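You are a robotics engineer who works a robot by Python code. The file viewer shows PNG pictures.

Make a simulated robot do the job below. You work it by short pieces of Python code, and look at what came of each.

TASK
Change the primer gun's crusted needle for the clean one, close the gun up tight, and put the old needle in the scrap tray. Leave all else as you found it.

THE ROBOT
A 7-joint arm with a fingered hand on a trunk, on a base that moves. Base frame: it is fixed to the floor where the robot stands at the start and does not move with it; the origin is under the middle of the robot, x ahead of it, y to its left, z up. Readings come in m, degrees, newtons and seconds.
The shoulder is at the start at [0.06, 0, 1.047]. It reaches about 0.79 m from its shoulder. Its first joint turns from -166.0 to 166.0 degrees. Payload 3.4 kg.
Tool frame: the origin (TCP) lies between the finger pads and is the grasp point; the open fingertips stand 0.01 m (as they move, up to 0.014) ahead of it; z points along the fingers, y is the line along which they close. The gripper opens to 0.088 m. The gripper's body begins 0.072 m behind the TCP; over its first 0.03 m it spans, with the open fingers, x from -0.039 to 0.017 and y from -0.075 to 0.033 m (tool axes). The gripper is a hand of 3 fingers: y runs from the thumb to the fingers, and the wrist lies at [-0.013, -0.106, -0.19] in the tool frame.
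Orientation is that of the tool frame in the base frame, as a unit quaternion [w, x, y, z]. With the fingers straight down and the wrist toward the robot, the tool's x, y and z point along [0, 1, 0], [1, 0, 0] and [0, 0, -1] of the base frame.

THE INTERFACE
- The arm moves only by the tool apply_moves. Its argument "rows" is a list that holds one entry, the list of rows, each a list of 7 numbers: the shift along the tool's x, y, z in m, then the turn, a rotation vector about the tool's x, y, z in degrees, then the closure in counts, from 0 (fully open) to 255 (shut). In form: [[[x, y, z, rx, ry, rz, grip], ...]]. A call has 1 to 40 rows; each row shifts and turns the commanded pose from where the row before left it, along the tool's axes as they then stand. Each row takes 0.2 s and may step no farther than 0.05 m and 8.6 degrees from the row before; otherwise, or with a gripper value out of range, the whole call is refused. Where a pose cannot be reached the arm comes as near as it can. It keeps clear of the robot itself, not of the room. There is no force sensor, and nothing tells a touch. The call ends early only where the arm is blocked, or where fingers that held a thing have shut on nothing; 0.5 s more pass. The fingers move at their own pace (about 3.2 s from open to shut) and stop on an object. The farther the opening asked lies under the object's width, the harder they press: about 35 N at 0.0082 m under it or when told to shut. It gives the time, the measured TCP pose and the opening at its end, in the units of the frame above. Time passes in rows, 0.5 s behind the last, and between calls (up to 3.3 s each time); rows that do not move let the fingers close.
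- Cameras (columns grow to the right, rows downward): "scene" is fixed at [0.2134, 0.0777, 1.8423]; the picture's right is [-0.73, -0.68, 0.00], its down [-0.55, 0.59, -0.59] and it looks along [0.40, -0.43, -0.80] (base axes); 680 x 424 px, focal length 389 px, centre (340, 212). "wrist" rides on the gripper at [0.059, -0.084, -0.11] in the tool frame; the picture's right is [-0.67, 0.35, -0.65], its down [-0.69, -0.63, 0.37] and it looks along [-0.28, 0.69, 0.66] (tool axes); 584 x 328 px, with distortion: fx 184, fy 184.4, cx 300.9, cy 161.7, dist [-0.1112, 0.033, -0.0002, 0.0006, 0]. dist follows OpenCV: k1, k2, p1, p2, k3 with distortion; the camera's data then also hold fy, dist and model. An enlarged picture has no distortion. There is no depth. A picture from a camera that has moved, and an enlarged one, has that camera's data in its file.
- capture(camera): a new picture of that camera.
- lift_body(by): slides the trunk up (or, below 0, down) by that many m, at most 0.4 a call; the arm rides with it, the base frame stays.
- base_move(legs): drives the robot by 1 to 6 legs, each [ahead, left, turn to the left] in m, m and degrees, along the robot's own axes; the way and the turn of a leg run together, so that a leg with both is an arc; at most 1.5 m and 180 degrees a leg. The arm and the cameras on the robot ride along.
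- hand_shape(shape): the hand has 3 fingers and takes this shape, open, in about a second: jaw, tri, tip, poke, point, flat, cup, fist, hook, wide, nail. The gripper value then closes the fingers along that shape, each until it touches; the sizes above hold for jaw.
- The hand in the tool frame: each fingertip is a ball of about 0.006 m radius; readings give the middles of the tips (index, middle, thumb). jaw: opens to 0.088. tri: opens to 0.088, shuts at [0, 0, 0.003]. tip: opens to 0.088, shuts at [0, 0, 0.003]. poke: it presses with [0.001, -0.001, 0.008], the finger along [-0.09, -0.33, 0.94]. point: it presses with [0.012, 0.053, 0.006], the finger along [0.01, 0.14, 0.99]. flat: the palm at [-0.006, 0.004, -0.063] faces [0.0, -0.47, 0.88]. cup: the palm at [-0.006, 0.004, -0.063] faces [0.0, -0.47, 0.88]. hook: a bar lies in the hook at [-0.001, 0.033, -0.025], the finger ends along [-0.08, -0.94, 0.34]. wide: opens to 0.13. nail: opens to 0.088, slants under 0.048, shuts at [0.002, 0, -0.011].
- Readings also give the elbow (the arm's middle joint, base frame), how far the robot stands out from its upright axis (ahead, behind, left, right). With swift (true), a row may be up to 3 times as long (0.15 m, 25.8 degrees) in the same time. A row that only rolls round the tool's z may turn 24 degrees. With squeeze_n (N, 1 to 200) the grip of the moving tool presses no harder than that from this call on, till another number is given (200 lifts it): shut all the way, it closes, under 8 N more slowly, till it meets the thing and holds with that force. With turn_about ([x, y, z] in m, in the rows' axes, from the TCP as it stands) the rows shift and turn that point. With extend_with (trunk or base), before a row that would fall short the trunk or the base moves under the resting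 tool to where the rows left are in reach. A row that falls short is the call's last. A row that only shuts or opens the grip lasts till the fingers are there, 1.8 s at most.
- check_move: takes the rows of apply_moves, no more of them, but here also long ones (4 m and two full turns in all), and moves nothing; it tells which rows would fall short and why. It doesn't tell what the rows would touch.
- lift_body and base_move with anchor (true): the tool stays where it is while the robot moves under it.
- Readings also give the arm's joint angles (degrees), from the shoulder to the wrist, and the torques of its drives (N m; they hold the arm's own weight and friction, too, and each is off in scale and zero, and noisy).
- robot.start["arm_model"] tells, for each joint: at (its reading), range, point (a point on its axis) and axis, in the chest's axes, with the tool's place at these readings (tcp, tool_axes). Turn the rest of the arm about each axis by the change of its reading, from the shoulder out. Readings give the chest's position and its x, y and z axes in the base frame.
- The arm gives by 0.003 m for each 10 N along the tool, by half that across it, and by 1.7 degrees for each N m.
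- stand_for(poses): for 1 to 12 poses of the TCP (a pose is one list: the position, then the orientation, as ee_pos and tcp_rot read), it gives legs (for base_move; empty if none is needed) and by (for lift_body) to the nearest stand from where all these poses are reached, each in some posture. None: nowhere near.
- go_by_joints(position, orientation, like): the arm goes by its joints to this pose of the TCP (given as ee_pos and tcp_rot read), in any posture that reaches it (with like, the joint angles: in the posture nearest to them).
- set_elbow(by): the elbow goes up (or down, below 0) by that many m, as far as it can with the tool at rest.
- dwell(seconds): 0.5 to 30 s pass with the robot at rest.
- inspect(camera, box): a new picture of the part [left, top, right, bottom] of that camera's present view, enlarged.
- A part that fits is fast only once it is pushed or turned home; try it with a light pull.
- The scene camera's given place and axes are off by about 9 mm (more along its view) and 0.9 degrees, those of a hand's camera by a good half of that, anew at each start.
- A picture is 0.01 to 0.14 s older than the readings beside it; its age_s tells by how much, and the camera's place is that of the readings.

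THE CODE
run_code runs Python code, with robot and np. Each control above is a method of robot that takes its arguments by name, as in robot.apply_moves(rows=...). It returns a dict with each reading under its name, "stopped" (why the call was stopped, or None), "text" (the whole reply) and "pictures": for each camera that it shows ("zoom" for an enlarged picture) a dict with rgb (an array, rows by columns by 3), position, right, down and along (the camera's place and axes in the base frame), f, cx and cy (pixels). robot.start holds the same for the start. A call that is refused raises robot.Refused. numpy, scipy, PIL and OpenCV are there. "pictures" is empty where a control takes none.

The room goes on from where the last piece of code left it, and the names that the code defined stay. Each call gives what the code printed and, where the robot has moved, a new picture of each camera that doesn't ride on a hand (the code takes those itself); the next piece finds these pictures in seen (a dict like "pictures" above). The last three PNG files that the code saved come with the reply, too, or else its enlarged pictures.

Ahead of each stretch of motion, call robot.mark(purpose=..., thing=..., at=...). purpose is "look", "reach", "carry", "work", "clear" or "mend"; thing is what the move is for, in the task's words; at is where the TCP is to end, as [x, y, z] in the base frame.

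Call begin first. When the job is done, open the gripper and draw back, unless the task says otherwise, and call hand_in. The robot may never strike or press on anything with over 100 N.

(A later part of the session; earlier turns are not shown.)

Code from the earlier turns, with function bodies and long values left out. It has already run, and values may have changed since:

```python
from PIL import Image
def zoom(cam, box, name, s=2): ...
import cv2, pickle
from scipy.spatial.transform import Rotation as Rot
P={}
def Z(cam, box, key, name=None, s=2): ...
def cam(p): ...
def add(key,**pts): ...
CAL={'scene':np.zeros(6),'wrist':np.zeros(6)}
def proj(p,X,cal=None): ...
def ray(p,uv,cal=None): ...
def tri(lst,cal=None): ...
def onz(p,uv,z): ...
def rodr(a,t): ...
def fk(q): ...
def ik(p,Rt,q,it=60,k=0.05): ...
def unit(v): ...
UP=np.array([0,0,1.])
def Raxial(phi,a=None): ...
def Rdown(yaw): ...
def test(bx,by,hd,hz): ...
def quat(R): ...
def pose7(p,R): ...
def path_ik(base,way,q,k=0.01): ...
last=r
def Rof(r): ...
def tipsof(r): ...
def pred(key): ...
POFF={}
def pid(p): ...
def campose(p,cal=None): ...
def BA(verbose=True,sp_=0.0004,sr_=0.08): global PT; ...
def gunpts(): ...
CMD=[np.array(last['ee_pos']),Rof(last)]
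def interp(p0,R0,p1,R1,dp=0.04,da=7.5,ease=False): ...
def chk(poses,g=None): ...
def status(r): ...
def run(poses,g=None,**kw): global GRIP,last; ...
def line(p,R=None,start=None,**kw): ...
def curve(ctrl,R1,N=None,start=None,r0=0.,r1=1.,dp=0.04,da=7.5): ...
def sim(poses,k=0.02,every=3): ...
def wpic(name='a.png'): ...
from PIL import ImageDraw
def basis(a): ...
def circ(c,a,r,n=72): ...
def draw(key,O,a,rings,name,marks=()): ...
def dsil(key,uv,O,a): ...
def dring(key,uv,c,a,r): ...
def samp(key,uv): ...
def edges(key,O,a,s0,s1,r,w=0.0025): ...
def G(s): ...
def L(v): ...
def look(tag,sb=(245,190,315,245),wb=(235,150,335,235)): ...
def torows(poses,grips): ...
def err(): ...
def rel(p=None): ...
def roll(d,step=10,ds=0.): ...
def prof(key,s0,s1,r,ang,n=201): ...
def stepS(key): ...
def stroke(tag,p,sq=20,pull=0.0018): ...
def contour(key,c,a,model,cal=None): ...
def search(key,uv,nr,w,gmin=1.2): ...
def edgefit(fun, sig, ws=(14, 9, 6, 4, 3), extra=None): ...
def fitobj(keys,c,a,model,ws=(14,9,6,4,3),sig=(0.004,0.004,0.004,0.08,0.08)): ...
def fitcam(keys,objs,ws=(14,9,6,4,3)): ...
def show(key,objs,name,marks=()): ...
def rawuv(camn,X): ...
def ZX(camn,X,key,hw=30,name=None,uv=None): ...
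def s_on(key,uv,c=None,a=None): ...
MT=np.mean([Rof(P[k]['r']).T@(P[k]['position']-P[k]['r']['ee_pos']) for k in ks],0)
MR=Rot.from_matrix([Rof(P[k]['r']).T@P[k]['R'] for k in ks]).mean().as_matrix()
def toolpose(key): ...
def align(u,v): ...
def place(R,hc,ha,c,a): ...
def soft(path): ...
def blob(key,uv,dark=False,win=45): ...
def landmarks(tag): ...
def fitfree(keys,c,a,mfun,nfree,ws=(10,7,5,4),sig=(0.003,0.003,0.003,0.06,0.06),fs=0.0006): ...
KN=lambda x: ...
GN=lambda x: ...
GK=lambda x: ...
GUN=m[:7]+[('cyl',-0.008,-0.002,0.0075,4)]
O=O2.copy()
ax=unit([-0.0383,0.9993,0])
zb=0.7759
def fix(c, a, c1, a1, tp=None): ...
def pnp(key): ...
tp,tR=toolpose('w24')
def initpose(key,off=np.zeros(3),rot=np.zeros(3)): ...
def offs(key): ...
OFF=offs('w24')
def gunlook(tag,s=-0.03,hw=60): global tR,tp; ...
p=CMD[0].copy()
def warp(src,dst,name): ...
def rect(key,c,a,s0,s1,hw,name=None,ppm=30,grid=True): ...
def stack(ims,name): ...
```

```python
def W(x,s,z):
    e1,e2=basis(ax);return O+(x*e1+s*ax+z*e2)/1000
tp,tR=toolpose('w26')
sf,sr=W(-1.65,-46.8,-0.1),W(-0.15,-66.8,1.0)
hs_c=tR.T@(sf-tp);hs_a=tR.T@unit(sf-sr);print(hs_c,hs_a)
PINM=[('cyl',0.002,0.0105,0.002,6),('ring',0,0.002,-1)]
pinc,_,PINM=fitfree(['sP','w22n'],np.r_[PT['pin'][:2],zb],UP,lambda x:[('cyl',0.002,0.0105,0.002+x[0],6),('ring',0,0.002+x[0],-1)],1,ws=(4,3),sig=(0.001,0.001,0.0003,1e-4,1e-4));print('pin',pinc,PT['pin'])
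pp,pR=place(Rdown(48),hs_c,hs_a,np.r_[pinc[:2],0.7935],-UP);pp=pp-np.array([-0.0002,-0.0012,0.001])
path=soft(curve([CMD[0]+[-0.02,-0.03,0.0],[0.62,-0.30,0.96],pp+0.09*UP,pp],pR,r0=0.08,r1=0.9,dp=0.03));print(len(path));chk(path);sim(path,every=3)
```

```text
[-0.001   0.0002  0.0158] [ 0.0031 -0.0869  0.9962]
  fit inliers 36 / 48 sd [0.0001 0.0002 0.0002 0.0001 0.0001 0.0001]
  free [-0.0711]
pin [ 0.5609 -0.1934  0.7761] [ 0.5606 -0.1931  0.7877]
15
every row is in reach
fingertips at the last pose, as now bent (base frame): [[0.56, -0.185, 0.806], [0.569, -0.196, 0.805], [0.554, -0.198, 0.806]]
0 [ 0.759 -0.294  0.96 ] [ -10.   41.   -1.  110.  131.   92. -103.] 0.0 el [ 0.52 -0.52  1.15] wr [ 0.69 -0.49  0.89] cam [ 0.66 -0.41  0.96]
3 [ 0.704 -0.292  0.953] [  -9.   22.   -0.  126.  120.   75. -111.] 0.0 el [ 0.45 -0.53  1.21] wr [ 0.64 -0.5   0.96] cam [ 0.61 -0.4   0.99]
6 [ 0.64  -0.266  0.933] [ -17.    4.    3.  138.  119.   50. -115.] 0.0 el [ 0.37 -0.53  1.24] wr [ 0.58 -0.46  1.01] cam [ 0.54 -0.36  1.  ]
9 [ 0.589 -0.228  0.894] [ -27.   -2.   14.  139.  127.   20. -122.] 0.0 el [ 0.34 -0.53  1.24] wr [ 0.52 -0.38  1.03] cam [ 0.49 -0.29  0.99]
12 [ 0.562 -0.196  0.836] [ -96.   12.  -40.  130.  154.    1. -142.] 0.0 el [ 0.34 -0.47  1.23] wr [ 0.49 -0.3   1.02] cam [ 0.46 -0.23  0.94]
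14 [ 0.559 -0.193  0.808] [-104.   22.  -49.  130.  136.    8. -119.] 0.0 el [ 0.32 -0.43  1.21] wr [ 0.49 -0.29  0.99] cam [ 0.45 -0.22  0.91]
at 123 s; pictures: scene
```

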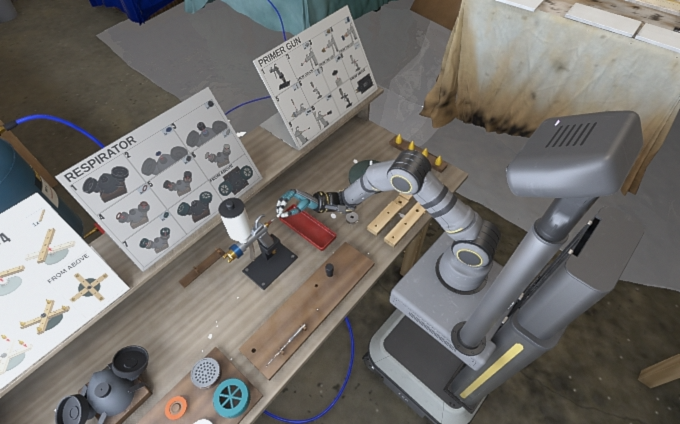

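```python
pp,pR=place(Rdown(78),hs_c,hs_a,np.r_[pinc[:2],0.7935],-UP);pp=pp-np.array([-0.0002,-0.0012,0.001])
path=soft(curve([CMD[0]+[-0.02,-0.03,0.0],[0.62,-0.28,0.96],pp+0.09*UP,pp],pR,r0=0.05,r1=0.8,dp=0.03));print(len(path));chk(path);sim(path,every=3)
robot.mark(purpose='carry',thing="needle spring",at=L(np.r_[PT['pin'][:2],0.793]))
r=run(path)
ZX('scene',pinc+0.015*UP,'s27',20);ZX('wrist',pinc+0.018*UP,'w27',30);initpose('w27',*offs('w23'));landmarks('27');tp,tR=pnp('w27')
SPR=[('cyl',-0.02,0,0.0037,11),('ring',0,0.0037,1),('ring',-0.02,0.0037,-1)]
ob=[(tp+tR@hs_c,tR@hs_a,SPR),(pinc,UP,PINM)];print(ob[0][0]-pinc,ob[0][1])
show('s27',ob,'a.png');show('w27',ob,'b.png');w=wpic('c.png')
```

```text
16
every row is in reach
fingertips at the last pose, as now bent (base frame): [[0.556, -0.186, 0.806], [0.569, -0.191, 0.805], [0.557, -0.2, 0.806]]
0 [ 0.764 -0.292  0.96 ] [ -10.   42.   -2.  107.  129.   92. -103.] 0.0 el [ 0.52 -0.52  1.15] wr [ 0.71 -0.49  0.9 ] cam [ 0.67 -0.41  0.96]
3 [ 0.716 -0.289  0.955] [  -8.   29.   -1.  115.  111.   80. -109.] 0.0 el [ 0.48 -0.53  1.19] wr [ 0.69 -0.5   0.96] cam [ 0.63 -0.41  0.98]
6 [ 0.658 -0.268  0.94 ] [ -12.   14.    2.  124.   98.   63. -112.] 0.0 el [ 0.42 -0.53  1.22] wr [ 0.64 -0.47  1.01] cam [ 0.58 -0.38  1.  ]
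9 [ 0.606 -0.237  0.911] [ -21.    6.    7.  127.   86.   42. -107.] 0.0 el [ 0.38 -0.53  1.23] wr [ 0.6  -0.41  1.05] cam [ 0.53 -0.34  1.  ]
12 [ 0.57  -0.206  0.864] [-30.   9.  14. 124.  63.  23. -89.] 0.0 el [ 0.38 -0.51  1.23] wr [ 0.56 -0.33  1.04] cam [ 0.49 -0.28  0.97]
15 [ 0.56  -0.193  0.808] [ -25.   19.   23.  126.   88.   14. -117.] 0.0 el [ 0.42 -0.49  1.21] wr [ 0.55 -0.32  0.99] cam [ 0.48 -0.27  0.91]
t 126.3 stop None pos [0.5596, -0.194, 0.8084] err mm [-0.1 -0.5  0.2] deg [-0.38 -0.18  0.04] open 0.0 
  q [-47.3, 17.4, -1.0, 125.1, 89.8, 20.4, -114.4] tau [0.88, -7.56, 0.16, -4.46, 0.23, 0.25, -0.01] 
  tips [[0.0038, 0.0062, 0.0029], [-0.0096, 0.0032, 0.0042], [0.0015, -0.0074, 0.0022]] chest [0.2617, -0.5518, 0.9774]
landmarks [('hole1', array([ 3.6, -6.9])), ('sp4', array([ 2.8, -7.3]))]
  pnp 2 res 0.3 tool-cmd [-0.36 -1.8   0.5 ] [-0.43 -0.04  0.02]
[-0.0001 -0.0007  0.0169] [ 0.0007 -0.0075 -1.    ]
at 126 s; pictures: scene, a.png, b.png, c.png
```

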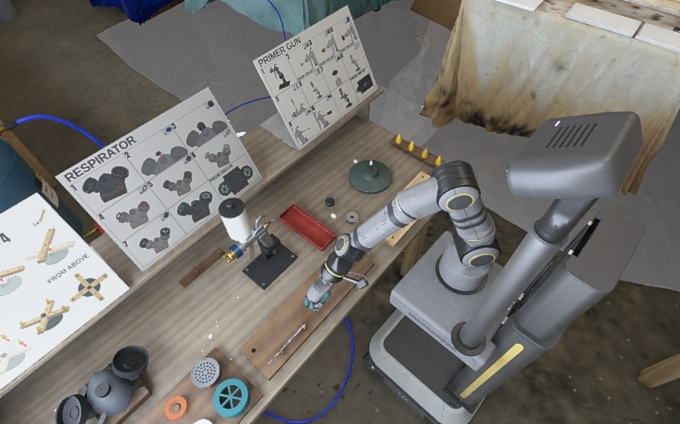

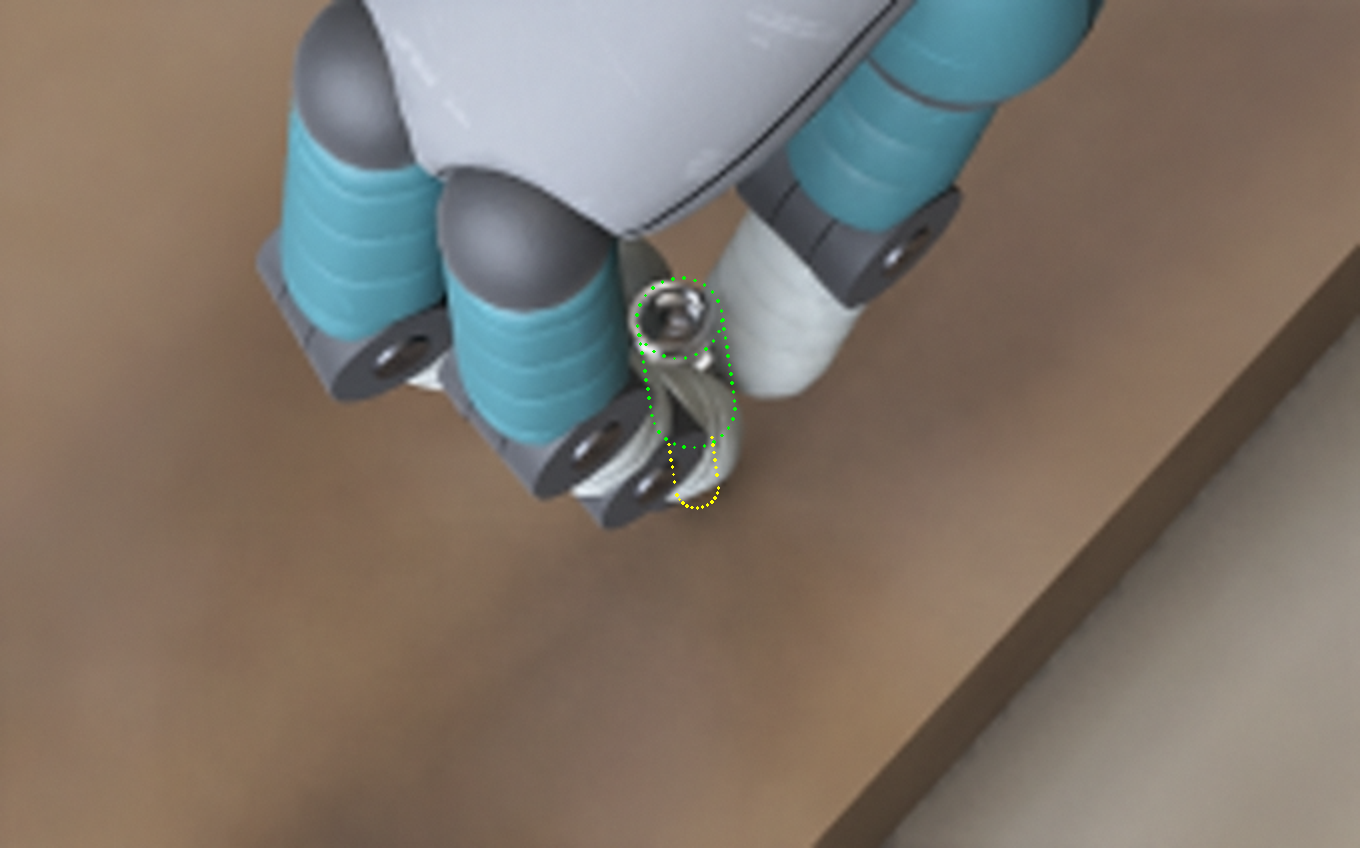

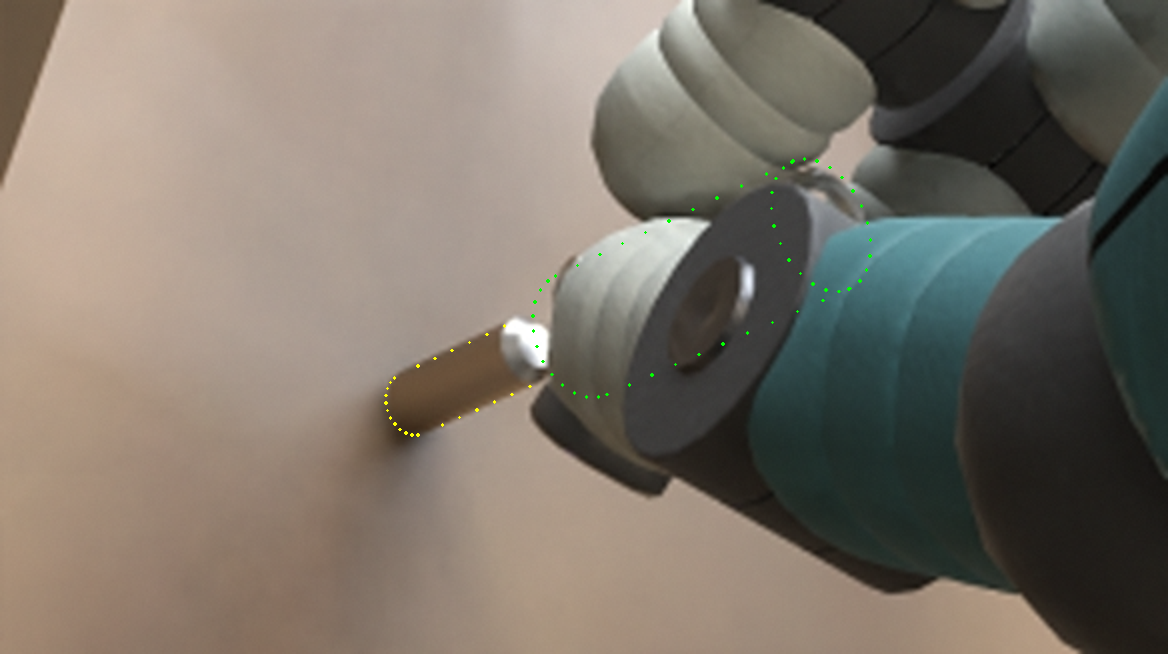

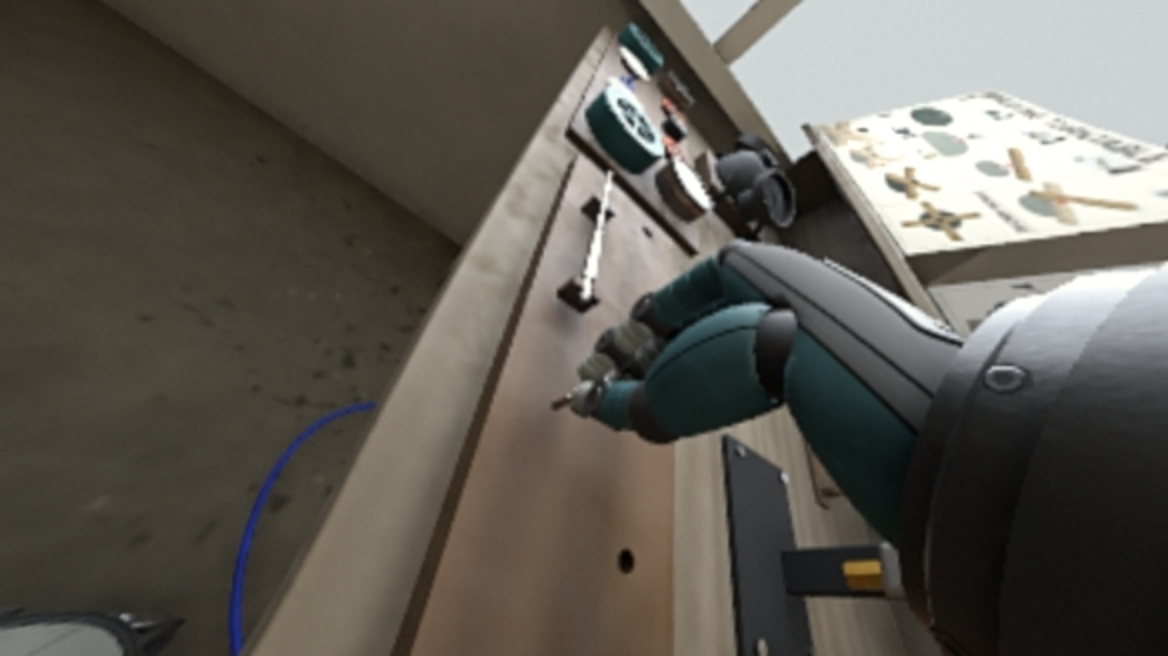

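```python
_blob=blob
def blob(key,uv,dark=False,win=45):
    return _blob(key,uv,dark,30) or _blob(key,uv,dark,60) or _blob(key,uv,dark,110)
landmarks('27')
ZX('wrist',PT['ntail']+[0,0.045,0],'w27n',75,'a.png');pred('w27n')
ZX('wrist',(PT['bolt2']+PT['hole2'])/2+[0.01,0.01,0],'w27b',70,'b.png');pred('w27b')
show('s27',[],'c.png')
```

```text
landmarks [('hole1', array([-0.2,  0.1])), ('hole2', array([2.9, 2.1])), ('sp4', array([-0.1, -0.4]))]
w27n {'cBL': (865, 296), 'hole1': (772, 270), 'ntail': (536, 524), 'ntip': (638, 30), 'sp1': (1063, 583), 'sp2': (1036, 544), 'sp3': (1014, 458), 'sp4': (977, 349), 'sp5': (820, 265)}
w27b {'bolt2': (690, 190), 'bolt3': (867, 301), 'hole2': (247, 627)}
at 126 s; pictures: a.png, b.png, c.png
```

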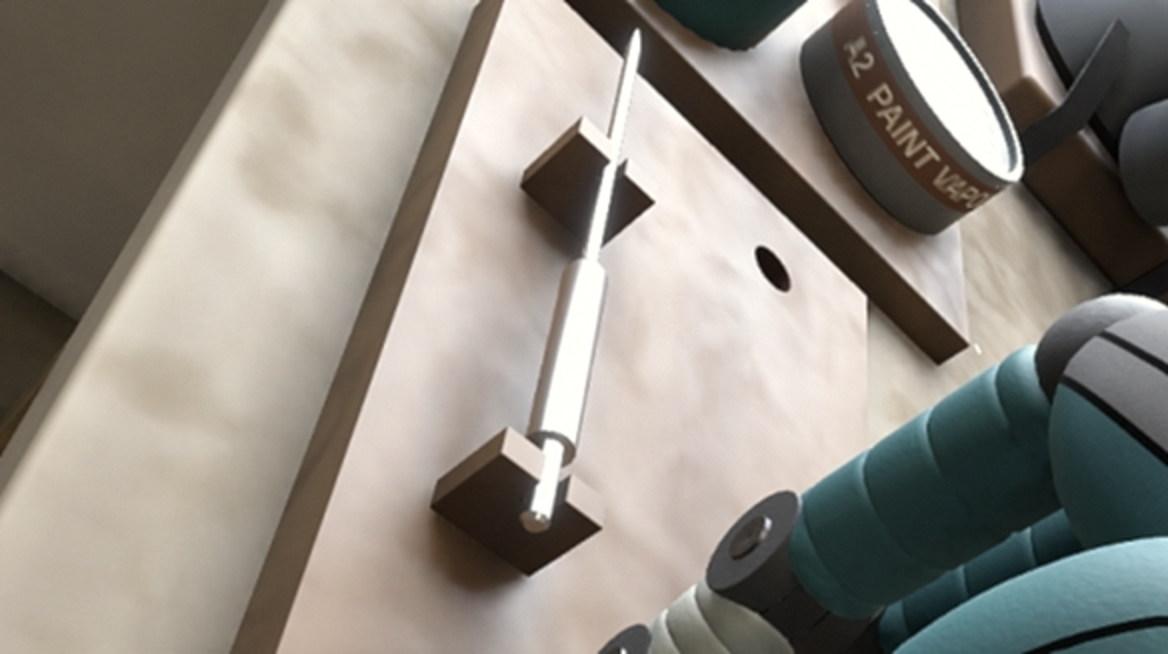

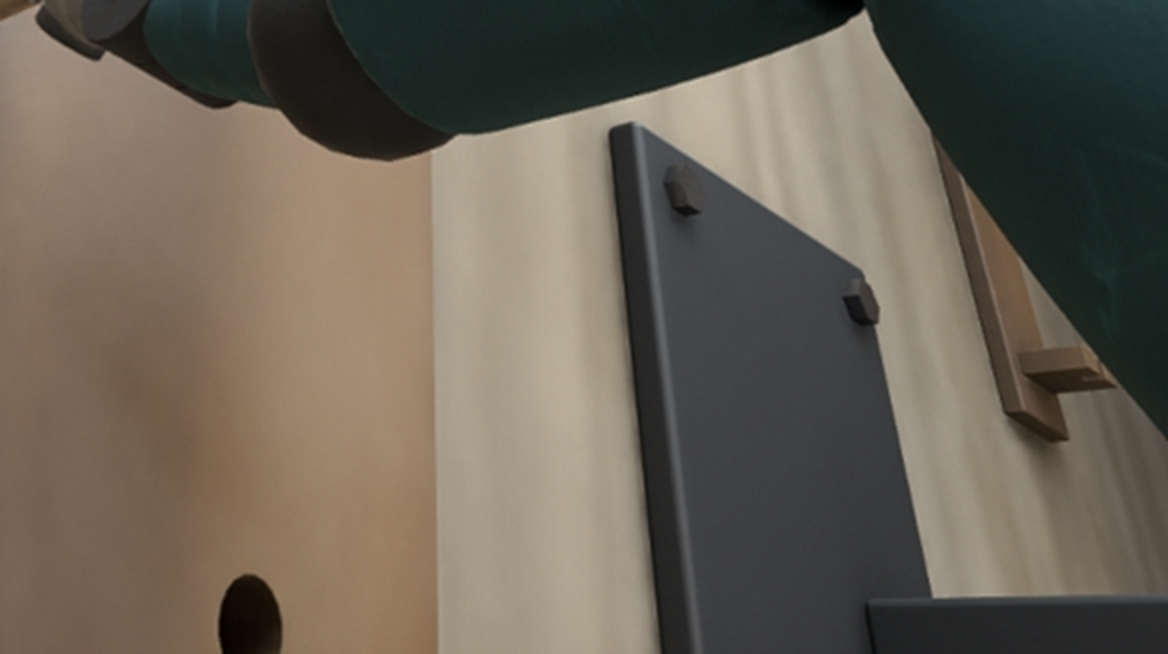

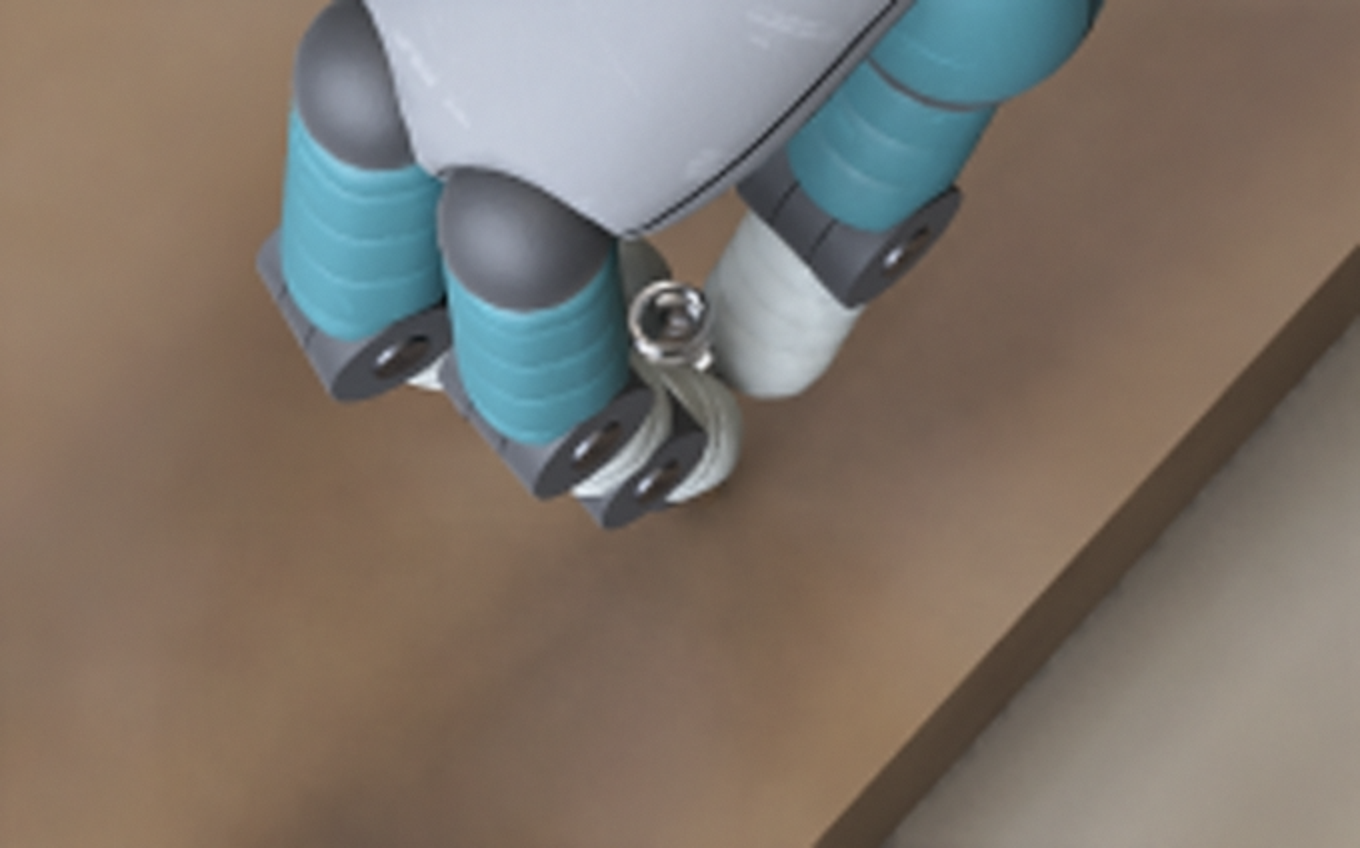

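```python
add('w27n',ntail=(535,522),ntip=(637.5,28),cBL=(867,296));add('w27b',bolt2=(689,187),bolt3=(867,300));add('w27',pin=(528,344))
tp,tR=pnp('w27')
f_=tp+tR@hs_c;a_=tR@hs_a;rp=f_-0.02*a_
X,e=tri([('s27',(671.5,321)),('w27',(823,230))]);print('pred front',(f_-pinc)*1e3,'pred rear',(rp-pinc)*1e3,'meas rear',(X-pinc)*1e3,e)
stack([rect('w27',pinc,UP,-0.004,0.042,0.007),rect('w26z',sf,unit(sr-sf),-0.021,0.025,0.007)],'a.png')
```

```text
pnp 9 res 2.6 tool-cmd [-0.18 -1.66  0.16] [-0.38 -0.05 -0.  ]
pred front [ 0.0376 -0.5666 16.5777] pred rear [ 0.0203 -0.4351 36.5772] meas rear [ 0.5755 -0.1968 35.9833] [np.float64(0.05), np.float64(0.05)]
w27 up = [ 0.711 -0.703  0.   ]
w26z up = [ 0.135 -0.039 -0.99 ]
at 126 s; pictures: a.png
```

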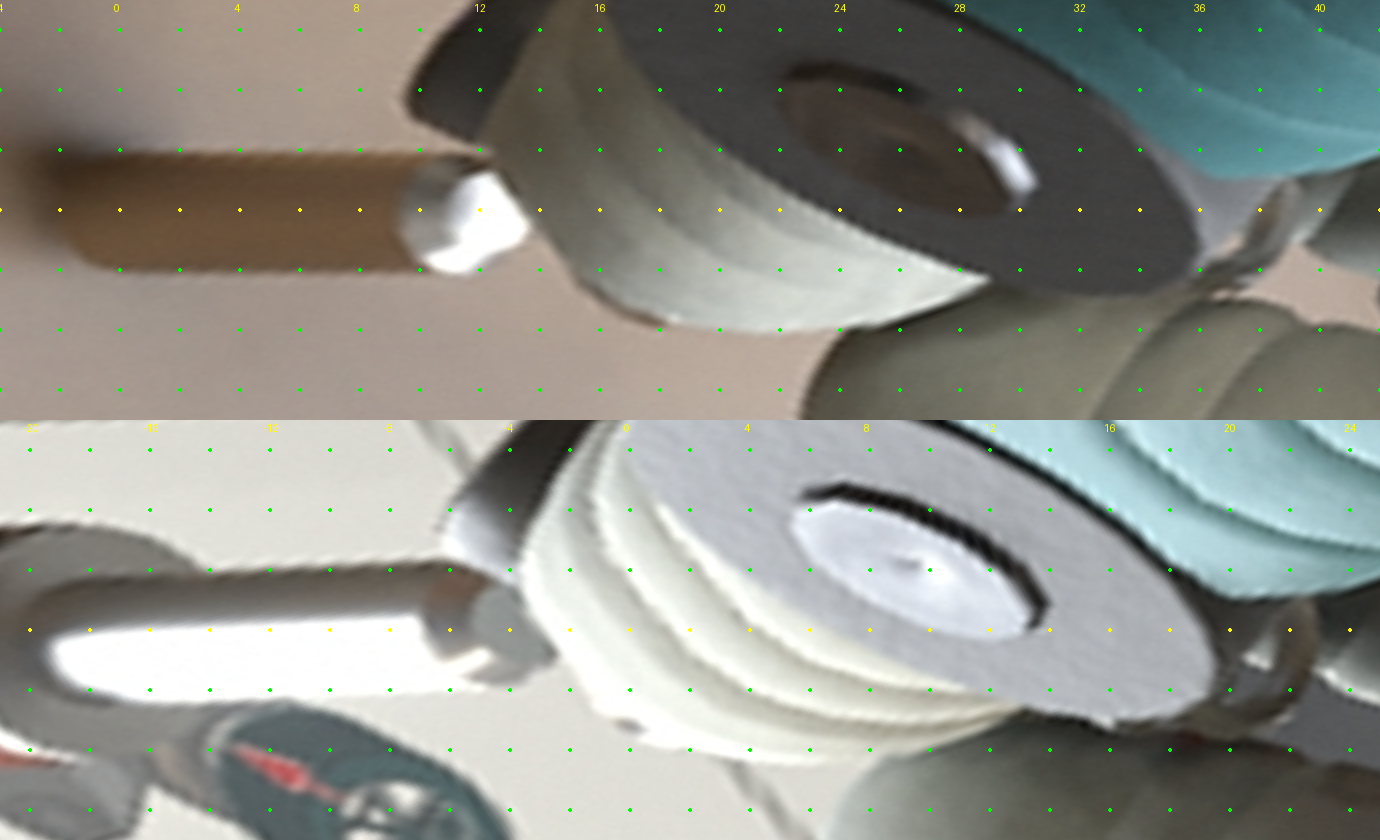

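```python
robot.mark(purpose='carry',thing="needle spring",at=L(CMD[0]-0.0155*UP))
p=CMD[0]+[-0.0003,0.0002,0]
r=run([(p-d*UP,CMD[1]) for d in(0.002,0.003,0.0045,0.006,0.0075)])
ZX('scene',pinc+0.015*UP,'s28',20,'a.png');ZX('wrist',pinc+0.018*UP,'w28',30,'b.png');
```

```text
t 127.6 stop None pos [0.5591, -0.1936, 0.8018] err mm [-0.3 -0.3  1.1] deg [-0.38 -0.18  0.04] open 0.0 
  q [-47.0, 18.7, -0.6, 125.2, 93.6, 20.3, -118.4] tau [0.74, -7.65, 0.03, -4.14, 0.23, 0.34, -0.01] 
  tips [[0.0038, 0.0062, 0.0029], [-0.0096, 0.0032, 0.0042], [0.0015, -0.0074, 0.0022]] chest [0.2617, -0.5518, 0.9774]
at 128 s; pictures: scene, a.png, b.png
```

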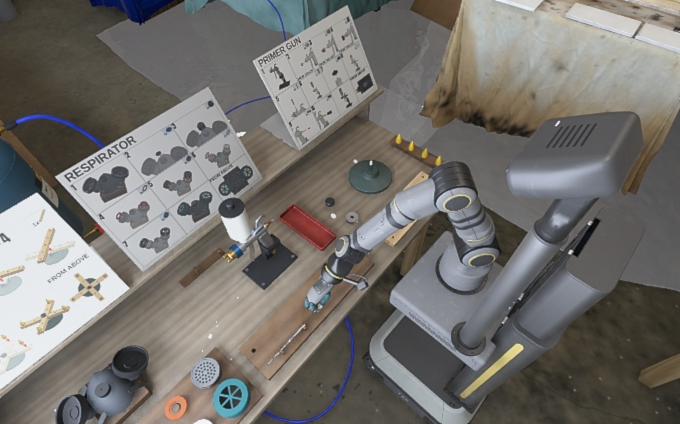

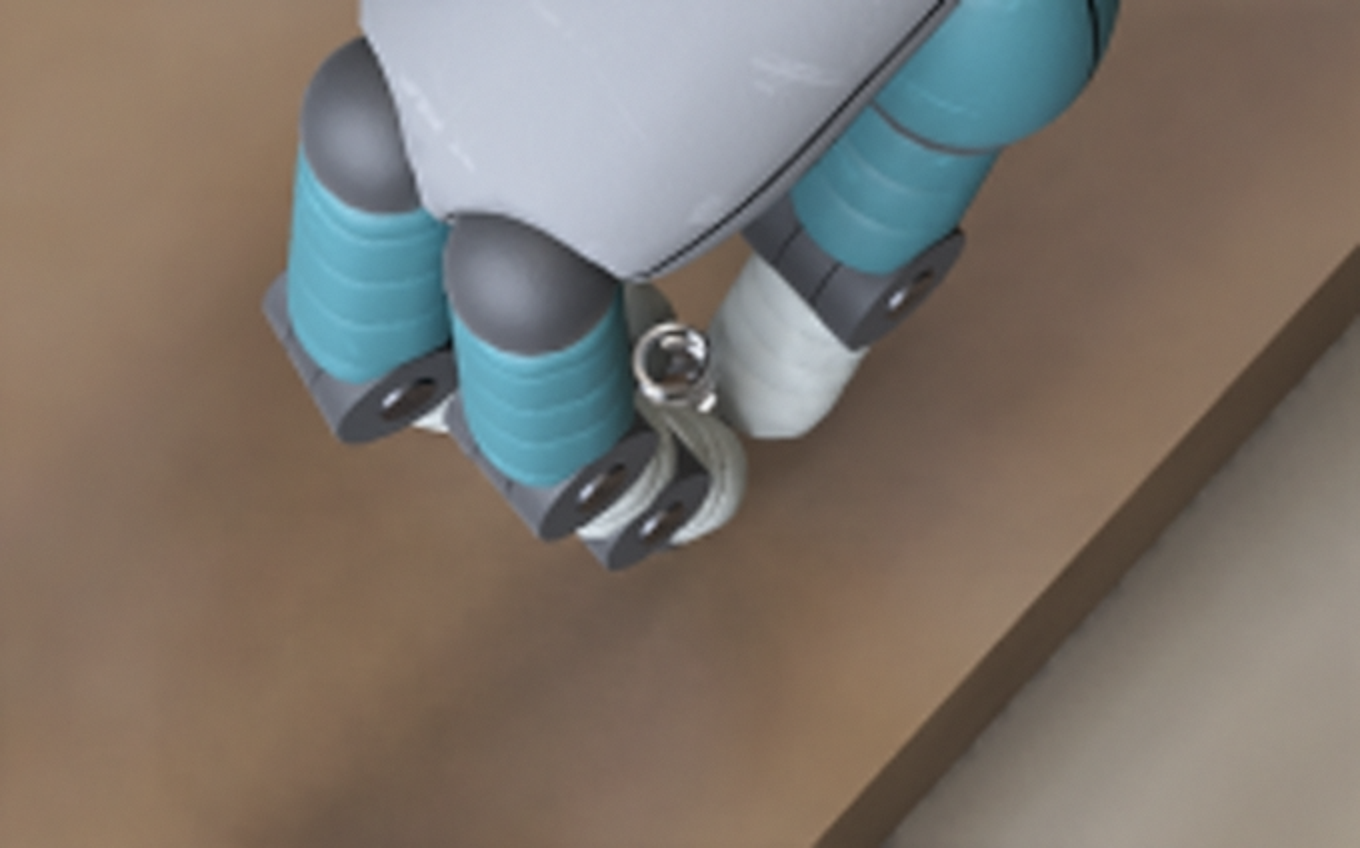

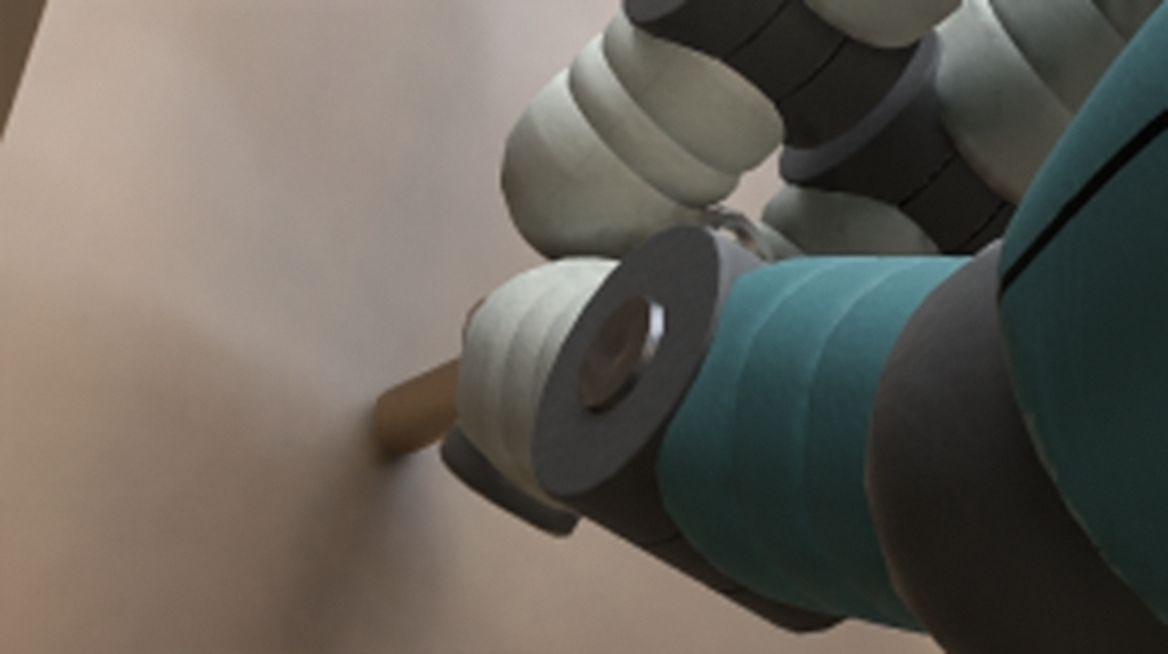

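```python
p=CMD[0].copy()
r=run([(p-d*UP,CMD[1]) for d in(0.002,0.0045,0.0065,0.008)])
ZX('scene',pinc+0.015*UP,'s29',20,'c.png')
SPRPIN=(CMD[0].copy(),CMD[1].copy());p=CMD[0].copy()
robot.mark(purpose='clear',thing="needle spring",at=L(p+0.025*UP))
r=run([(p+d*UP,CMD[1]) for d in(0,0.004,0.013,0.025)],185)
ZX('scene',pinc+0.015*UP,'s30',20,'a.png');ZX('wrist',pinc+0.018*UP,'w30',30,'b.png');
```

```text
t 128.6 stop None pos [0.559, -0.193, 0.7938] err mm [-0.4  0.3  1.1] deg [-0.36 -0.07  0.05] open 0.0 
  q [-46.8, 20.1, -0.5, 125.1, 97.0, 20.5, -122.1] tau [0.68, -7.61, -0.1, -3.96, 0.22, 0.27, -0.01] 
  tips [[0.0038, 0.0062, 0.0029], [-0.0086, 0.0034, 0.0038], [0.0015, -0.0074, 0.0022]] chest [0.2616, -0.5518, 0.9774]
t 130.6 stop None pos [0.5591, -0.1933, 0.8176] err mm [-0.3 -0.  -0.1] deg [-0.36 -0.07  0.05] open 0.0253 
  q [-47.3, 16.0, -1.0, 125.0, 85.7, 20.4, -109.9] tau [0.71, -8.17, -0.32, -4.5, 0.12, 0.34, 0.04] 
  tips [[0.0049, 0.018, 0.0029], [-0.0102, 0.018, 0.0028], [0.0006, -0.0184, 0.0023]] chest [0.2617, -0.5518, 0.9774]
at 131 s; pictures: scene, c.png, a.png, b.png
```

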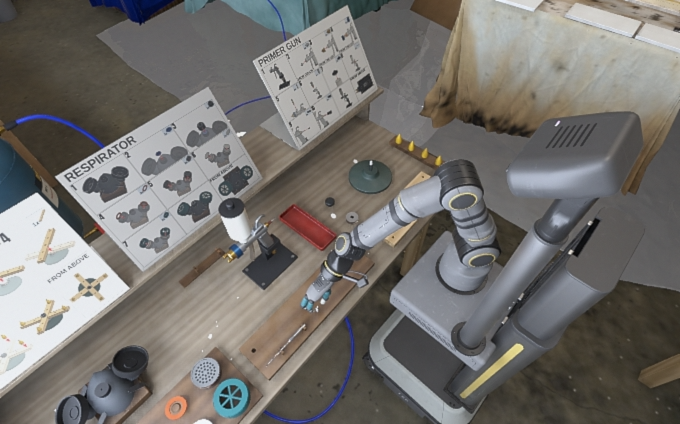

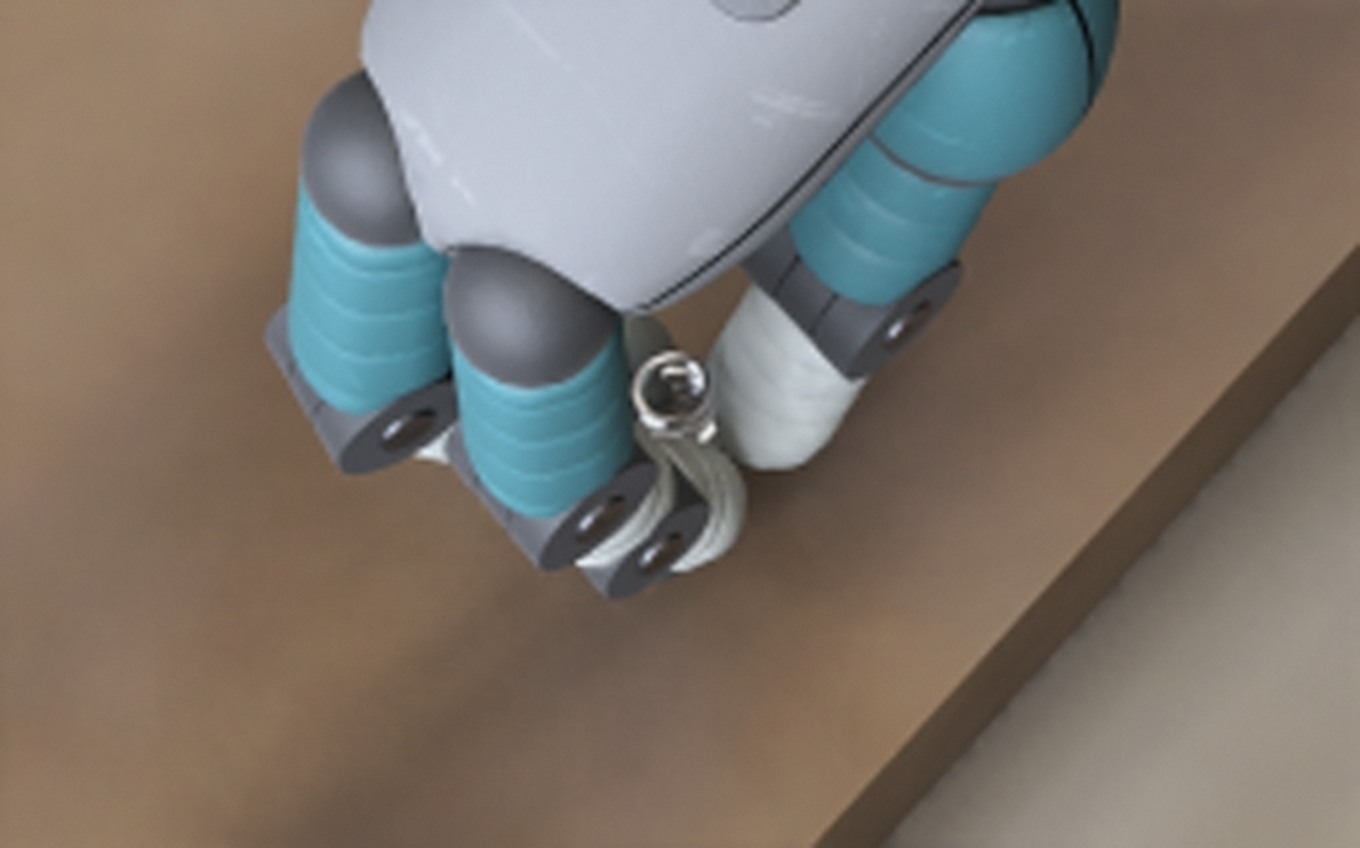

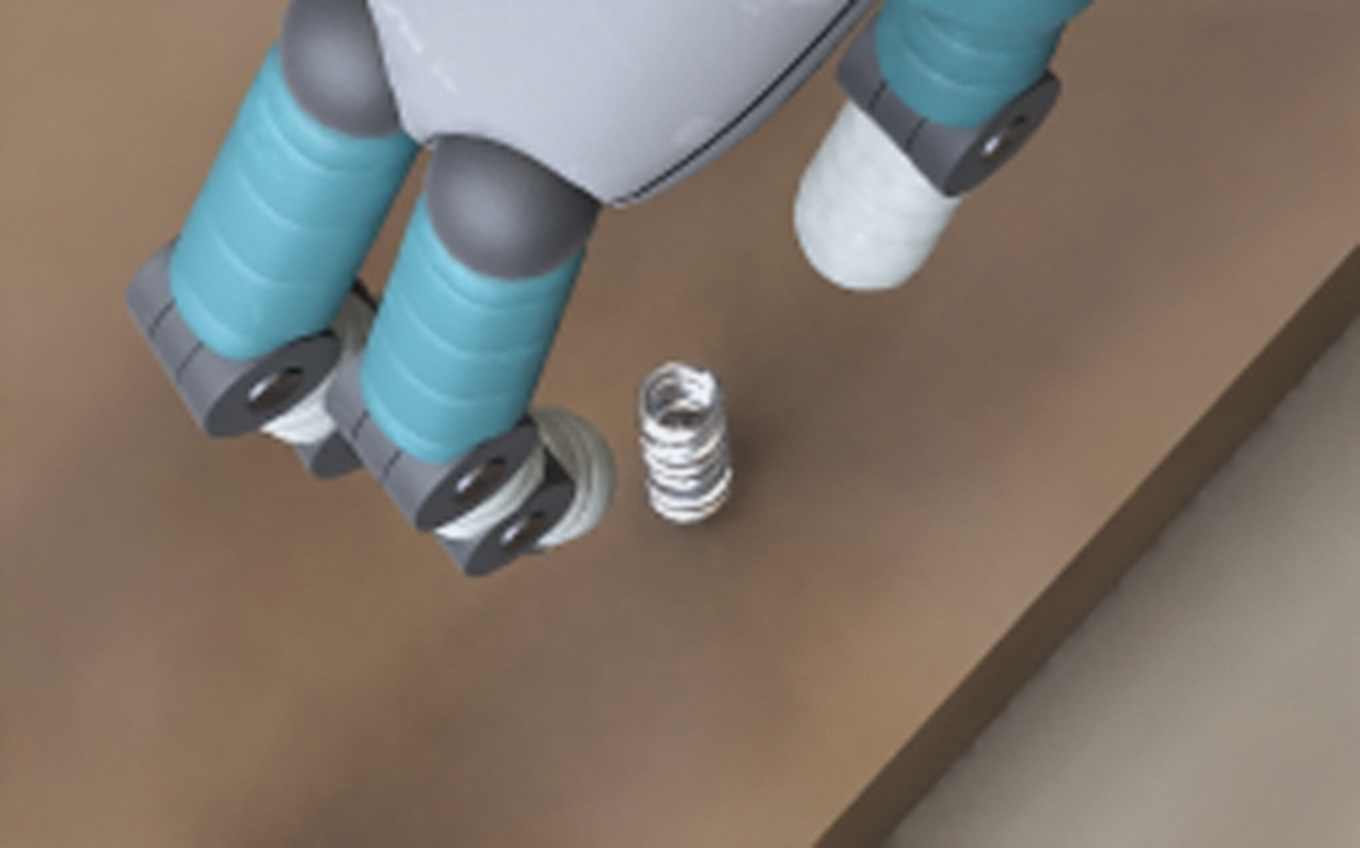

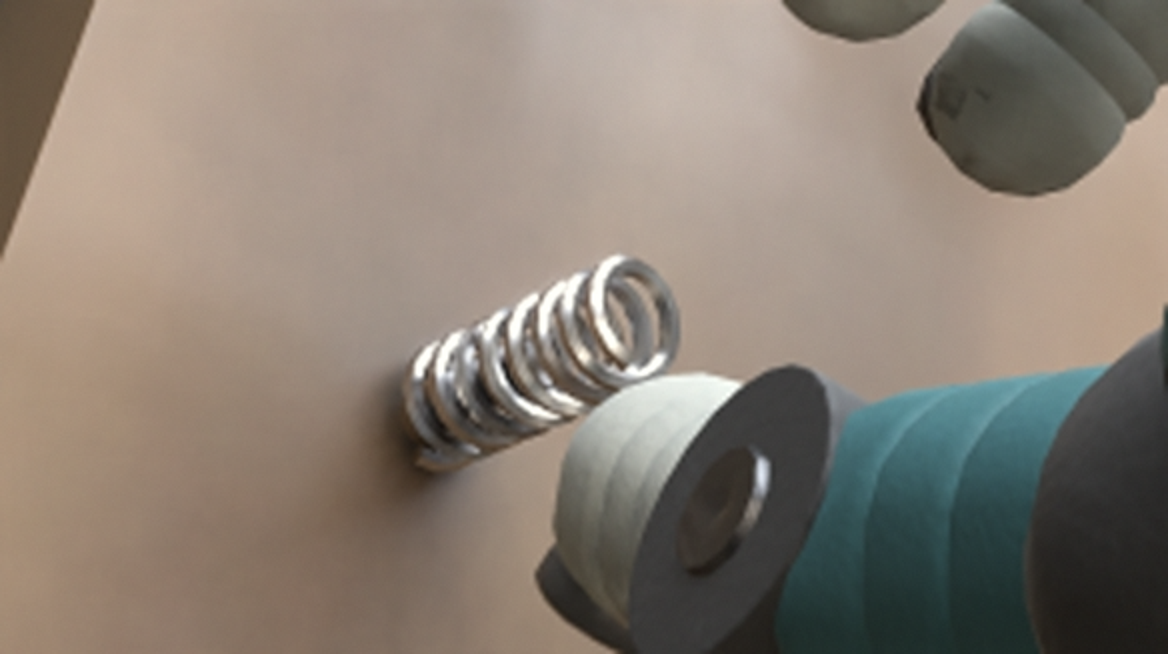

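```python
landmarks('30');pnp('w30')
SPRTOP=tri([('s30',(680,401)),('w30',(633,319))]);print('spring top',(SPRTOP[0]-pinc)*1e3,SPRTOP[1])
e1,e2=basis(ax);RN=np.array([ax,e1,-UP]).T;print(np.linalg.det(RN))
pn=W(0,-45,2.4)-np.array([0,0,0.0005])
path=soft(curve([CMD[0]+[0.0,0,0.08],[0.66,-0.33,0.98],pn-0.07*ax+0.01*UP,pn],RN,r0=0.05,r1=0.85,dp=0.035));print(len(path));chk(path+[(W(0,-21,2.4),RN),(W(0,-160,2.4),RN)]);sim(path,every=2)
```

```text
landmarks [('hole1', array([ 7.5, -0.5])), ('hole2', array([16.5, 15.1])), ('sp4', array([ 6.3, -0.7]))]
  pnp 3 res 0.2 tool-cmd [ 0.03 -0.97 -1.18] [-0.26 -0.01  0.  ]
spring top [ 0.1222  0.4989 20.4676] [np.float64(0.11), np.float64(0.11)]
1.0000000000000002
13
every row is in reach
fingertips at the last pose, as now bent (base frame): [[0.8, -0.374, 0.96], [0.801, -0.389, 0.96], [0.764, -0.38, 0.961]]
0 [ 0.564 -0.199  0.846] [-48.  10.  -2. 126.  74.  19. -95.] 0.0 el [ 0.38 -0.49  1.23] wr [ 0.54 -0.32  1.03] cam [ 0.48 -0.27  0.95]
2 [ 0.59  -0.228  0.892] [-52.   1.  -8. 126.  41.  16. -51.] 0.0 el [ 0.35 -0.52  1.24] wr [ 0.54 -0.34  1.07] cam [ 0.49 -0.28  1.  ]
4 [ 0.632 -0.263  0.928] [-49.  -2. -10. 123.  11.  20. -15.] 0.0 el [ 0.34 -0.54  1.24] wr [ 0.56 -0.36  1.11] cam [ 0.53 -0.29  1.03]
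6 [ 0.682 -0.292  0.953] [-44.  -0. -10. 115.  -5.  26.   8.] 0.0 el [ 0.35 -0.53  1.24] wr [ 0.59 -0.36  1.14] cam [ 0.58 -0.29  1.06]
8 [ 0.73  -0.305  0.965] [-43.   7. -11. 104. -16.  33.  27.] 0.0 el [ 0.37 -0.51  1.23] wr [ 0.63 -0.35  1.15] cam [ 0.63 -0.27  1.07]
10 [ 0.766 -0.295  0.967] [-46.  17. -13.  91. -22.  43.  45.] 0.0 el [ 0.4  -0.48  1.22] wr [ 0.66 -0.31  1.16] cam [ 0.68 -0.24  1.08]
12 [ 0.778 -0.265  0.962] [-47.  24. -12.  83. -22.  45.  46.] 0.0 el [ 0.42 -0.46  1.2 ] wr [ 0.67 -0.28  1.15] cam [ 0.69 -0.21  1.07]
at 131 s; pictures: scene, 247_zoom.png, 248_zoom.png, 249_zoom.png
```

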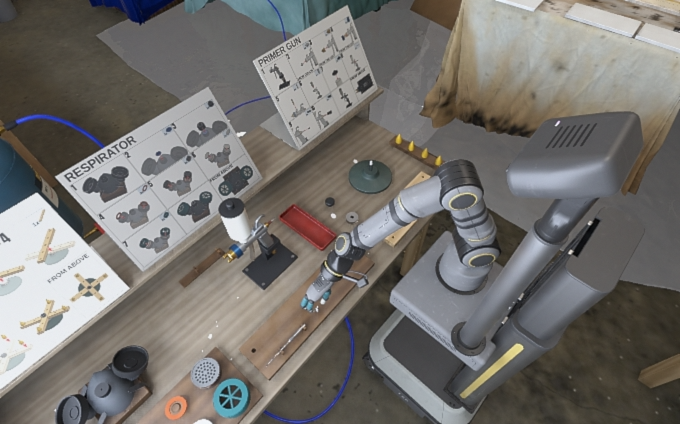

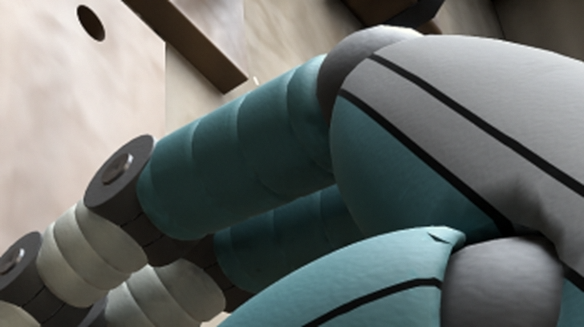

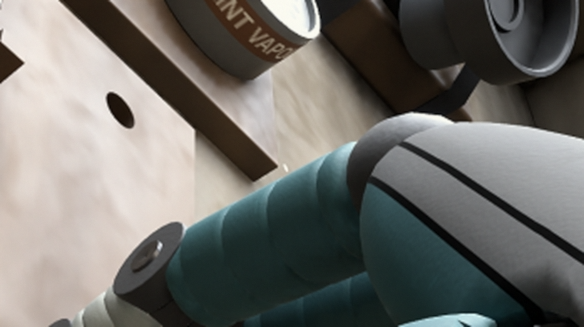

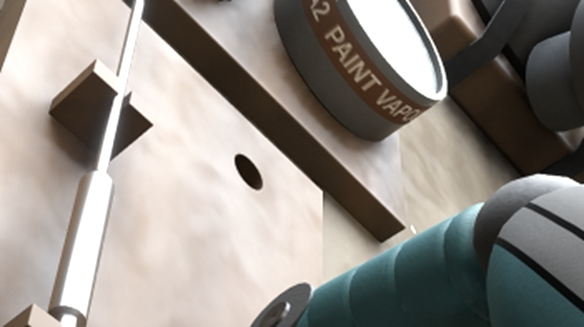

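```python
path=soft(curve([CMD[0]+[0.0,0,0.08],[0.66,-0.35,0.98],pn-0.10*ax+0.01*UP+[0.005,0,0],pn],RN,r0=0.05,r1=0.75,dp=0.035))
print([L(p) for p,_ in path[-7:]])
robot.mark(purpose='reach',thing="crusted needle",at=L(W(0,-21.5,2.4)))
r=run(path,185)
ZX('scene',G(-0.03),'s31',35);ZX('wrist',G(0.0),'w31',75);initpose('w31');landmarks('31');pnp('w31')
fitcam(['w31'],[(O,ax,GUN)],ws=(8,6,4));tp,tR=toolpose('w31');print(rel(tp),offs('w31'))
tt=tp+np.array(last['fingertips'])@tR.T
show('s31',[],'a.png',tt);show('w31',[(O,ax,GUN)],'b.png',tt);w=wpic('c.png')
```

```text
[[0.6871, -0.31, 0.9538], [0.7091, -0.3186, 0.9603], [0.7297, -0.3224, 0.9645], [0.7499, -0.3203, 0.9668], [0.7742, -0.2979, 0.9657], [0.777, -0.2748, 0.9632], [0.7782, -0.2649, 0.9621]]
t 133.9 stop None pos [0.7783, -0.2641, 0.9616] err mm [ 0.1  0.8 -0.5] deg [-0.08  0.08  0.07] open 0.0253 
  q [-43.8, 23.7, -8.4, 81.9, -23.9, 45.8, 47.4] tau [0.25, -10.47, -0.61, -5.24, -0.25, -0.36, 0.06] 
  tips [[0.0049, 0.018, 0.0029], [-0.0094, 0.0178, 0.0036], [0.0006, -0.0184, 0.0023]] chest [0.2619, -0.5518, 0.9774]
landmarks [('sp11', array([-0.3, -7.1])), ('sp6', array([ 2.6, -7.1]))]
  pnp 2 res 0.2 tool-cmd [-0.51 -0.23  0.05] [-0.04  0.03 -0.07]
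  fit inliers 21 / 112 sd [0.0002 0.0002 0.0005 0.0012 0.0013 0.0011]
  poff [-0.0008  0.0004 -0.0003 -0.0026  0.0012  0.0008]
[ -0.63 -45.24   1.44] (array([-0.0006, -0.0003, -0.0005]), array([-0.0015, -0.0002, -0.0013]))
at 134 s; pictures: scene, a.png, b.png, c.png
```

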